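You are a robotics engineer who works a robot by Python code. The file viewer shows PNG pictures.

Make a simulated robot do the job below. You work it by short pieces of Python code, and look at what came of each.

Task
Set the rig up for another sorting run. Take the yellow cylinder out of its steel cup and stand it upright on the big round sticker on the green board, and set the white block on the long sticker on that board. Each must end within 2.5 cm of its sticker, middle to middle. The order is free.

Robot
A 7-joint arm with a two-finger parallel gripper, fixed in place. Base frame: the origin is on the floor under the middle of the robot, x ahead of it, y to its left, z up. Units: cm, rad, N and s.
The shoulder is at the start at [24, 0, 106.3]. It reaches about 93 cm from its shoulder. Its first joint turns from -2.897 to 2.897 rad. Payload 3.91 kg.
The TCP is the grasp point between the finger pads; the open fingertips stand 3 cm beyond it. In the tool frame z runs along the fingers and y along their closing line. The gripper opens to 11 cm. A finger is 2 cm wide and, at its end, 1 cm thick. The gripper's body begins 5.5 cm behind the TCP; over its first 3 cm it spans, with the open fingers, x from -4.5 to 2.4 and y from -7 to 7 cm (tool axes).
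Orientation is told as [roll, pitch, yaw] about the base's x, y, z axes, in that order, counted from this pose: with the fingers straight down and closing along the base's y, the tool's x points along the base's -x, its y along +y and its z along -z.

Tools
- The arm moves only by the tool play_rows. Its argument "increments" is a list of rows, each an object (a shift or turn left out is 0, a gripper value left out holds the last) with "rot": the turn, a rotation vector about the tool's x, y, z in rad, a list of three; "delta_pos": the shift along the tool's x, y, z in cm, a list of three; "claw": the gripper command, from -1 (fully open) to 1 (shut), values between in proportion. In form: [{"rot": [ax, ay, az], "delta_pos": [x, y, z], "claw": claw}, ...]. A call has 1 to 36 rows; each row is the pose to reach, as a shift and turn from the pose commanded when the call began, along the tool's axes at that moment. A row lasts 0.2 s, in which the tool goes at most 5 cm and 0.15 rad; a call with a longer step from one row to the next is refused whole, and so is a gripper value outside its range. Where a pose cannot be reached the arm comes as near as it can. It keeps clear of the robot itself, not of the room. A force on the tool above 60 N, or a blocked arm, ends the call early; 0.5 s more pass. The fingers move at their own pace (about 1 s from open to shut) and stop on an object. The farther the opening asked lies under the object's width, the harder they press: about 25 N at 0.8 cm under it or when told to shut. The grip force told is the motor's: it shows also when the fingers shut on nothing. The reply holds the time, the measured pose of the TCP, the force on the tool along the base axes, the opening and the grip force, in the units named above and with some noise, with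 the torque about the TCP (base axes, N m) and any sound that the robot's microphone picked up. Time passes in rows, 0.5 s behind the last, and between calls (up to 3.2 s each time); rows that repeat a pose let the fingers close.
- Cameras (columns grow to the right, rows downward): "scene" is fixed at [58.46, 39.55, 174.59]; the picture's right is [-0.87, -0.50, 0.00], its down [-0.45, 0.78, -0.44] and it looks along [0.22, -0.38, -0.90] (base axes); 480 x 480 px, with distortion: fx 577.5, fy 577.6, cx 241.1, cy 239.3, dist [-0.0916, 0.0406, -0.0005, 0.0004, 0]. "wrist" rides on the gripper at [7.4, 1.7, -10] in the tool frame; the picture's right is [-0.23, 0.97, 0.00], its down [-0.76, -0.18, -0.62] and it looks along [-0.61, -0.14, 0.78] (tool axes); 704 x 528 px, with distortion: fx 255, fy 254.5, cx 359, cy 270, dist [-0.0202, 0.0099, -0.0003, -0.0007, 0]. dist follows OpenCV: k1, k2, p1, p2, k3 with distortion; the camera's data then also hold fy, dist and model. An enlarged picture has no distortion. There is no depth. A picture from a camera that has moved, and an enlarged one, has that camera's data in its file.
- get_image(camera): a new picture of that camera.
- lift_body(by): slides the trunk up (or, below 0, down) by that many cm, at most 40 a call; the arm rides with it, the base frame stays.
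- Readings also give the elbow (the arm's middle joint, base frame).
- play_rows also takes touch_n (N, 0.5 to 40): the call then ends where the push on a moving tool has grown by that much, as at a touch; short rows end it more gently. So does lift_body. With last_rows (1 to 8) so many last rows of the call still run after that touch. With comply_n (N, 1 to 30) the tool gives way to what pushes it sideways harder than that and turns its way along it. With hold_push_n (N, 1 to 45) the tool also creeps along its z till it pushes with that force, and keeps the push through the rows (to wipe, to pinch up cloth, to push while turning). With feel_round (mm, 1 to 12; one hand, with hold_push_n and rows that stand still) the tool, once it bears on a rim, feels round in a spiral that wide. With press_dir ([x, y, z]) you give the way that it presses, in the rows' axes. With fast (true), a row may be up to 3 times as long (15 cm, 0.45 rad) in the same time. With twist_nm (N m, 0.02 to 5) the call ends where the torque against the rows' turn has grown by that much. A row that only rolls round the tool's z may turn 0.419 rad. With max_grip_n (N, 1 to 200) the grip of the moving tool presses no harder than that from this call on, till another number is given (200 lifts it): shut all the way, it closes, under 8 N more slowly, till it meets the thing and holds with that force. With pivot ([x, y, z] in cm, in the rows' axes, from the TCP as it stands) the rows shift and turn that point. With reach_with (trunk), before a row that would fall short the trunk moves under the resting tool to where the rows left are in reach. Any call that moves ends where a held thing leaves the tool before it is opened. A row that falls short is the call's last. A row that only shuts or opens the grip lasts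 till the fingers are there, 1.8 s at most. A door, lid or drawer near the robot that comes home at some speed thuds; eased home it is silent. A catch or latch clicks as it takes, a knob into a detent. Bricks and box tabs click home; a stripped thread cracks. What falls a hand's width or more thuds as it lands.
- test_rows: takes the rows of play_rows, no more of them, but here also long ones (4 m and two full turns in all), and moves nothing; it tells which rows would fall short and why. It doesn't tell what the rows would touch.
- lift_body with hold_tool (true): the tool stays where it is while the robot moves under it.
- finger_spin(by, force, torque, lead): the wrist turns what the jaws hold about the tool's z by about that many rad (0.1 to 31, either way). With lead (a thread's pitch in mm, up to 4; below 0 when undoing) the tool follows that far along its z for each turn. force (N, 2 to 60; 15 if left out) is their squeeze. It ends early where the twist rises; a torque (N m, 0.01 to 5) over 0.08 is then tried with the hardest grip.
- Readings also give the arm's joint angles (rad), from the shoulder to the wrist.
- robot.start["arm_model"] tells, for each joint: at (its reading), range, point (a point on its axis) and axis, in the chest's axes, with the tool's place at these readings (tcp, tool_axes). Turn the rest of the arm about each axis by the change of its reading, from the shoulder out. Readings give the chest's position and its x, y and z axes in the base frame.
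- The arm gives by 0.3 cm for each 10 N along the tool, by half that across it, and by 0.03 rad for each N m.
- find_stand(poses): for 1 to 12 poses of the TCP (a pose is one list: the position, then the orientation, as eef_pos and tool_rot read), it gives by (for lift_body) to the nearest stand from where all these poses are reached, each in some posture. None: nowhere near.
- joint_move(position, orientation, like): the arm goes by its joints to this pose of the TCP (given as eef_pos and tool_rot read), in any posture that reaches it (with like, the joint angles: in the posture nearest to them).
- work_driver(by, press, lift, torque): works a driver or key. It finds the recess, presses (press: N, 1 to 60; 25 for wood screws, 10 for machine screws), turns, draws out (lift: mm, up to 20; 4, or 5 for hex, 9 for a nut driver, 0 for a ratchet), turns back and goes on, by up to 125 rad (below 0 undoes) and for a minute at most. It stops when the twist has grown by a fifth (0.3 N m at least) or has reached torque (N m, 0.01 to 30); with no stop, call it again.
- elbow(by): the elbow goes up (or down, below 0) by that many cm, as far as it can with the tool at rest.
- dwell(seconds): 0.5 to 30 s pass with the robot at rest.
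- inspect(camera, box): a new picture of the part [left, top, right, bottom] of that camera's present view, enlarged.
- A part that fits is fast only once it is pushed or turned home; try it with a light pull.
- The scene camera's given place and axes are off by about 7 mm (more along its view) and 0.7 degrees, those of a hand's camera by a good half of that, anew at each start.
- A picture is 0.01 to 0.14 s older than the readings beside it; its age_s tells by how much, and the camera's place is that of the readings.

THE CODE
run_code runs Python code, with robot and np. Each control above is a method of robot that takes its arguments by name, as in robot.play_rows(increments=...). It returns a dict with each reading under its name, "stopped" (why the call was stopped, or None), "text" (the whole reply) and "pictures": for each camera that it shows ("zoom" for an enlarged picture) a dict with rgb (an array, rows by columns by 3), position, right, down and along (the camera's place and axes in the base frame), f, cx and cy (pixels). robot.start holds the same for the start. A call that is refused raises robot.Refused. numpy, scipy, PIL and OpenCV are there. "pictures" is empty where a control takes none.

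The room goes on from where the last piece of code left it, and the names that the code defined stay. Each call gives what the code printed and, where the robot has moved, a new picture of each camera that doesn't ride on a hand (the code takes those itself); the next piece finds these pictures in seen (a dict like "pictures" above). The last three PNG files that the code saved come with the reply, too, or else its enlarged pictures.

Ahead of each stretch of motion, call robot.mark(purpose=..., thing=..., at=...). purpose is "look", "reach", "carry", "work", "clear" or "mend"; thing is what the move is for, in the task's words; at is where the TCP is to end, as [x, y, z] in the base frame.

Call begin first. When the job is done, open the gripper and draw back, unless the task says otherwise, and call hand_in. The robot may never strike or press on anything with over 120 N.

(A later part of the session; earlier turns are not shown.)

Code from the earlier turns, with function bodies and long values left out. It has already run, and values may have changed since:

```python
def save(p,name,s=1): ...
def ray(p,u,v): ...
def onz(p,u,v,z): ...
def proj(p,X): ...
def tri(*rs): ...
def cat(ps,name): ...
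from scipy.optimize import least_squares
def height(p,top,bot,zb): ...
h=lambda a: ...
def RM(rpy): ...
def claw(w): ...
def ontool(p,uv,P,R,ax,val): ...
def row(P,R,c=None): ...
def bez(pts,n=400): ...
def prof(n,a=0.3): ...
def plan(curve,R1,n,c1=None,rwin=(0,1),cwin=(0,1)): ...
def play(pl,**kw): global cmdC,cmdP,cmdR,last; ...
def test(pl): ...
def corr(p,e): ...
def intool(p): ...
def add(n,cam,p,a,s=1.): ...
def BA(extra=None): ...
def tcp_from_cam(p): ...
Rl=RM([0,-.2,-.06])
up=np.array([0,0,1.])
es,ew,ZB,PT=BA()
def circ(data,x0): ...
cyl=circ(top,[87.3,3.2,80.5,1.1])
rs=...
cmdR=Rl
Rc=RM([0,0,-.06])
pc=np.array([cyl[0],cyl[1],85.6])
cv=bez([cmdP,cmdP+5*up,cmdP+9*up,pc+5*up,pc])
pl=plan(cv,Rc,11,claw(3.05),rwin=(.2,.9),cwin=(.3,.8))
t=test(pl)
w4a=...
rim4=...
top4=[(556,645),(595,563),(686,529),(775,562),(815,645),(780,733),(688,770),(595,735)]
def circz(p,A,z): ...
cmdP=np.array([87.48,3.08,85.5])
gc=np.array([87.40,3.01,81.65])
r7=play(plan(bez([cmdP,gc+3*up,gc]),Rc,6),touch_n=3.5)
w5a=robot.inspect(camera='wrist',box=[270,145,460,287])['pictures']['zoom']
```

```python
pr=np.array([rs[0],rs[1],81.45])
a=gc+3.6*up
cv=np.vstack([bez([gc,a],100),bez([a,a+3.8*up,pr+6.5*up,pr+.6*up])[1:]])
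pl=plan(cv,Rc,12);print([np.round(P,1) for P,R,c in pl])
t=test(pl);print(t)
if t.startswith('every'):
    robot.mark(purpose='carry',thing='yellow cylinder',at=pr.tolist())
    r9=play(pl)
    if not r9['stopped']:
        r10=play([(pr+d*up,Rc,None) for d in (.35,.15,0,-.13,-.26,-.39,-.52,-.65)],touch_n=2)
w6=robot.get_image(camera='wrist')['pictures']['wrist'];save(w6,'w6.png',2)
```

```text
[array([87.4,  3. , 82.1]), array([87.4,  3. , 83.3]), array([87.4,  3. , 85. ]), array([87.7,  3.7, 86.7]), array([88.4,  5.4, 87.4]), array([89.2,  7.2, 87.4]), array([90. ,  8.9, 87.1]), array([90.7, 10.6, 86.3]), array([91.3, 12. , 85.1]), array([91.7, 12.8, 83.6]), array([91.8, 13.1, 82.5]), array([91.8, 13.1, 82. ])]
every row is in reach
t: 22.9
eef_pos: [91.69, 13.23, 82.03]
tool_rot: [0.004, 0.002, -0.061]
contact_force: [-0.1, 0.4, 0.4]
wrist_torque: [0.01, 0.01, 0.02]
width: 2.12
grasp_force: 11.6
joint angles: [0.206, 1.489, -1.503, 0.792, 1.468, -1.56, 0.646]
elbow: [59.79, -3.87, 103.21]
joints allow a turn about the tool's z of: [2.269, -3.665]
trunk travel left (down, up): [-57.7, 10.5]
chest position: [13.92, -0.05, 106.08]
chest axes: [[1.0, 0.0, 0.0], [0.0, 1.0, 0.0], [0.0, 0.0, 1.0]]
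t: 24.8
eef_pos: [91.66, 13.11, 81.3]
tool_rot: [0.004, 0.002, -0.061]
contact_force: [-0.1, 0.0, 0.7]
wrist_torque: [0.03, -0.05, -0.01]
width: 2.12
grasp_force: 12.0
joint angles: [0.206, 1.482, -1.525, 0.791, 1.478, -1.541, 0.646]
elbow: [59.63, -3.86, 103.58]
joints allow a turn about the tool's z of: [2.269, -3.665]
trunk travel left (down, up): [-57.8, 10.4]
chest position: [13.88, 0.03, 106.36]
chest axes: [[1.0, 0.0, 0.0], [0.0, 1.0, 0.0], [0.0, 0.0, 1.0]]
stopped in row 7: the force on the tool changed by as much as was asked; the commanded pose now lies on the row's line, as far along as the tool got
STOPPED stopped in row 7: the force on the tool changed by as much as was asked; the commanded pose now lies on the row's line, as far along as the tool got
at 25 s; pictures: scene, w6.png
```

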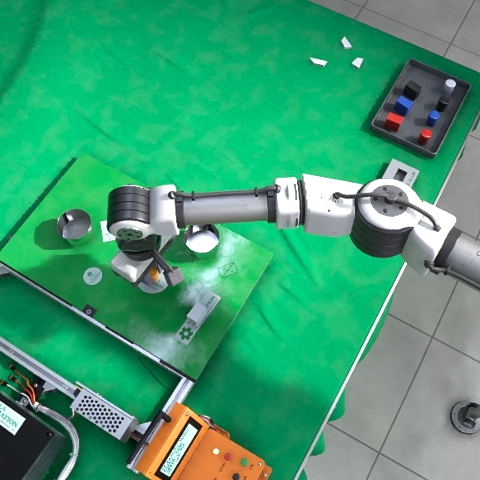

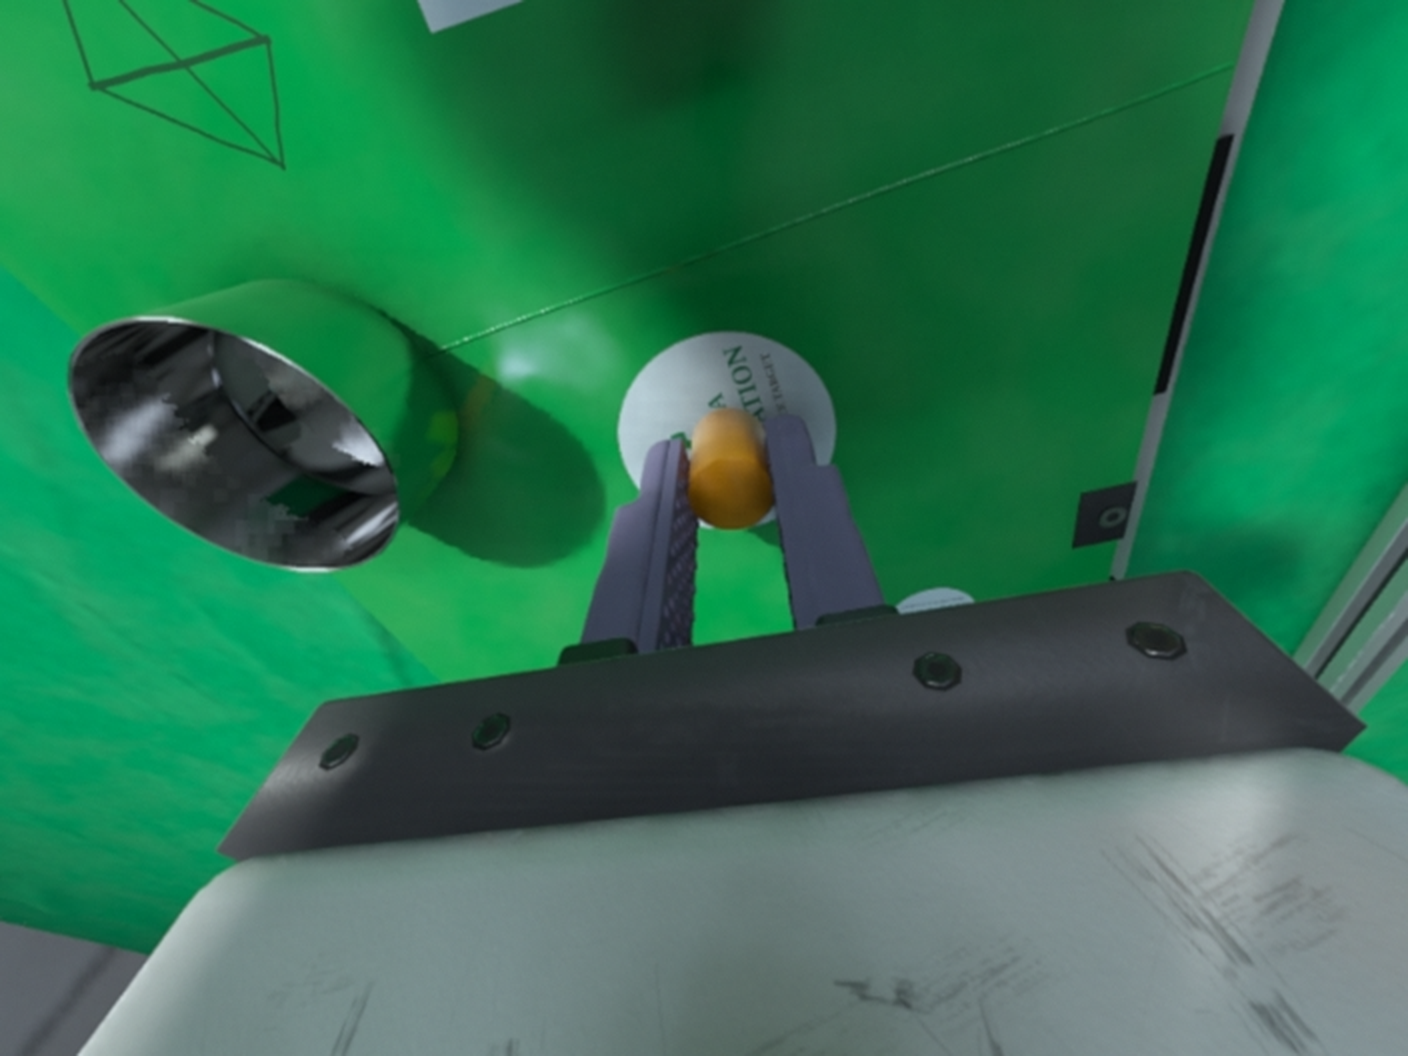

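```python
cmdR=Rc
pe=np.array([78,3,98.])
robot.mark(purpose='clear',thing='yellow cylinder',at=pe.tolist())
r11=play([(cmdP,cmdR,claw(5))])
a=cmdP+3*up
cv=np.vstack([bez([cmdP,a],100),bez([a,a+8*up,pe])[1:]])
pl=plan(cv,Rc,11,-1.,cwin=(.2,.8))
t=test(pl);print(t)
if t.startswith('every'): r12=play(pl)
f1=robot.inspect(camera='scene',box=[115,215,245,345])['pictures']['zoom'];save(f1,'f1.png',2)
w7=robot.get_image(camera='wrist')['pictures']['wrist'];save(w7,'w7.png',1.5)
print(2*proj(corr(f1,es),[rs[0],rs[1],ZB+2.9]),2*proj(corr(f1,es),np.mean([PT['B_l%d'%i] for i in(1,2,3,4)],0)+2.9*up),2*f1['f']/103)
```

```text
t: 25.6
eef_pos: [91.66, 13.11, 81.3]
tool_rot: [0.004, 0.002, -0.061]
contact_force: [0.0, -1.0, 0.6]
mean force: [0.1, -0.08, -0.04]
wrist_torque: [-0.01, -0.03, 0.01]
width: 5.0
grasp_force: 0.0
joint angles: [0.206, 1.482, -1.525, 0.792, 1.478, -1.541, 0.646]
elbow: [59.63, -3.86, 103.58]
joints allow a turn about the tool's z of: [2.269, -3.665]
trunk travel left (down, up): [-57.8, 10.4]
chest position: [13.88, 0.03, 106.36]
chest axes: [[1.0, 0.0, 0.0], [0.0, 1.0, 0.0], [0.0, 0.0, 1.0]]
every row is in reach
t: 28.2
eef_pos: [77.97, 2.85, 98.19]
tool_rot: [0.0, -0.006, -0.065]
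contact_force: [-0.1, 0.2, -0.2]
wrist_torque: [-0.02, 0.02, 0.03]
width: 10.91
grasp_force: 0.0
joint angles: [0.754, 1.71, -1.391, 1.59, 1.712, -1.742, 0.923]
elbow: [52.47, -21.88, 111.6]
joints allow a turn about the tool's z of: [2.269, -3.84]
trunk travel left (down, up): [-57.8, 10.4]
chest position: [13.87, 0.03, 106.34]
chest axes: [[1.0, 0.0, 0.0001], [0.0, 1.0, 0.0], [-0.0001, 0.0, 1.0]]
[267.96500163 407.91541692] [605.96031613 710.11348663] 41.09320388349515
at 28 s; pictures: scene, f1.png, w7.png
```

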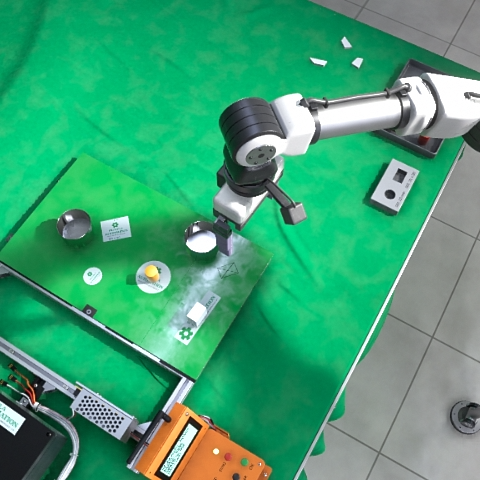

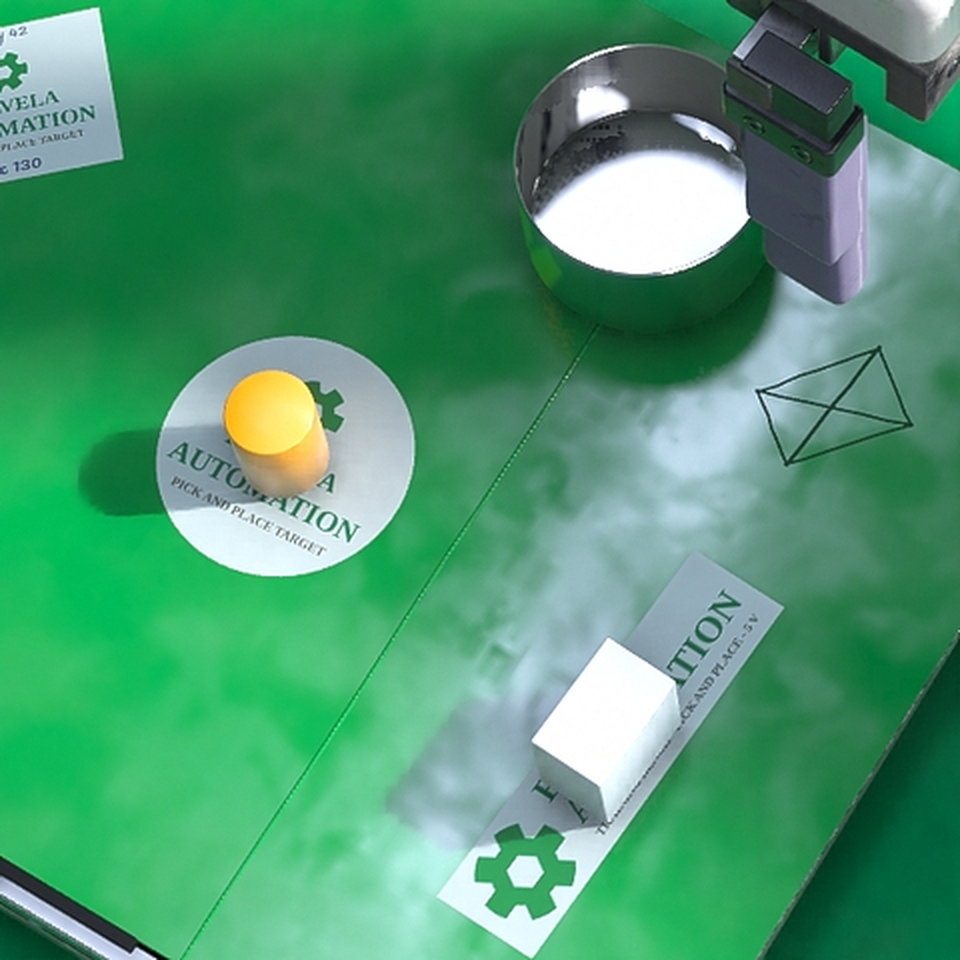

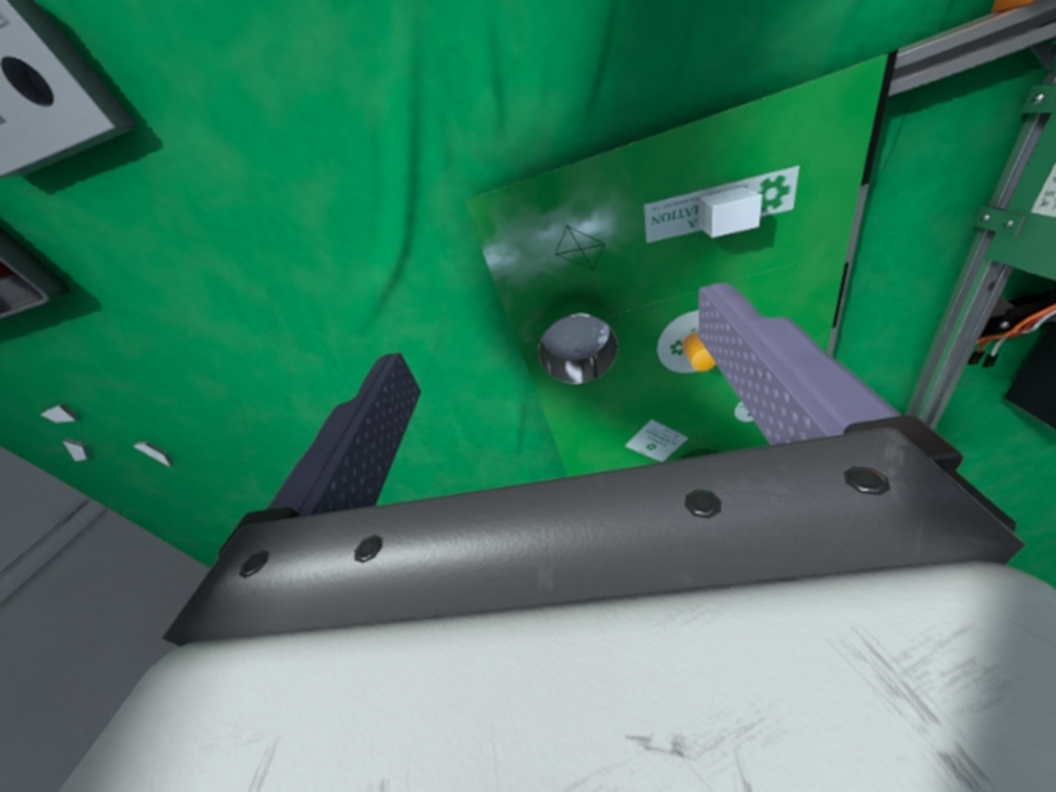

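Request:
hand_in()

```text
Handed in.
```

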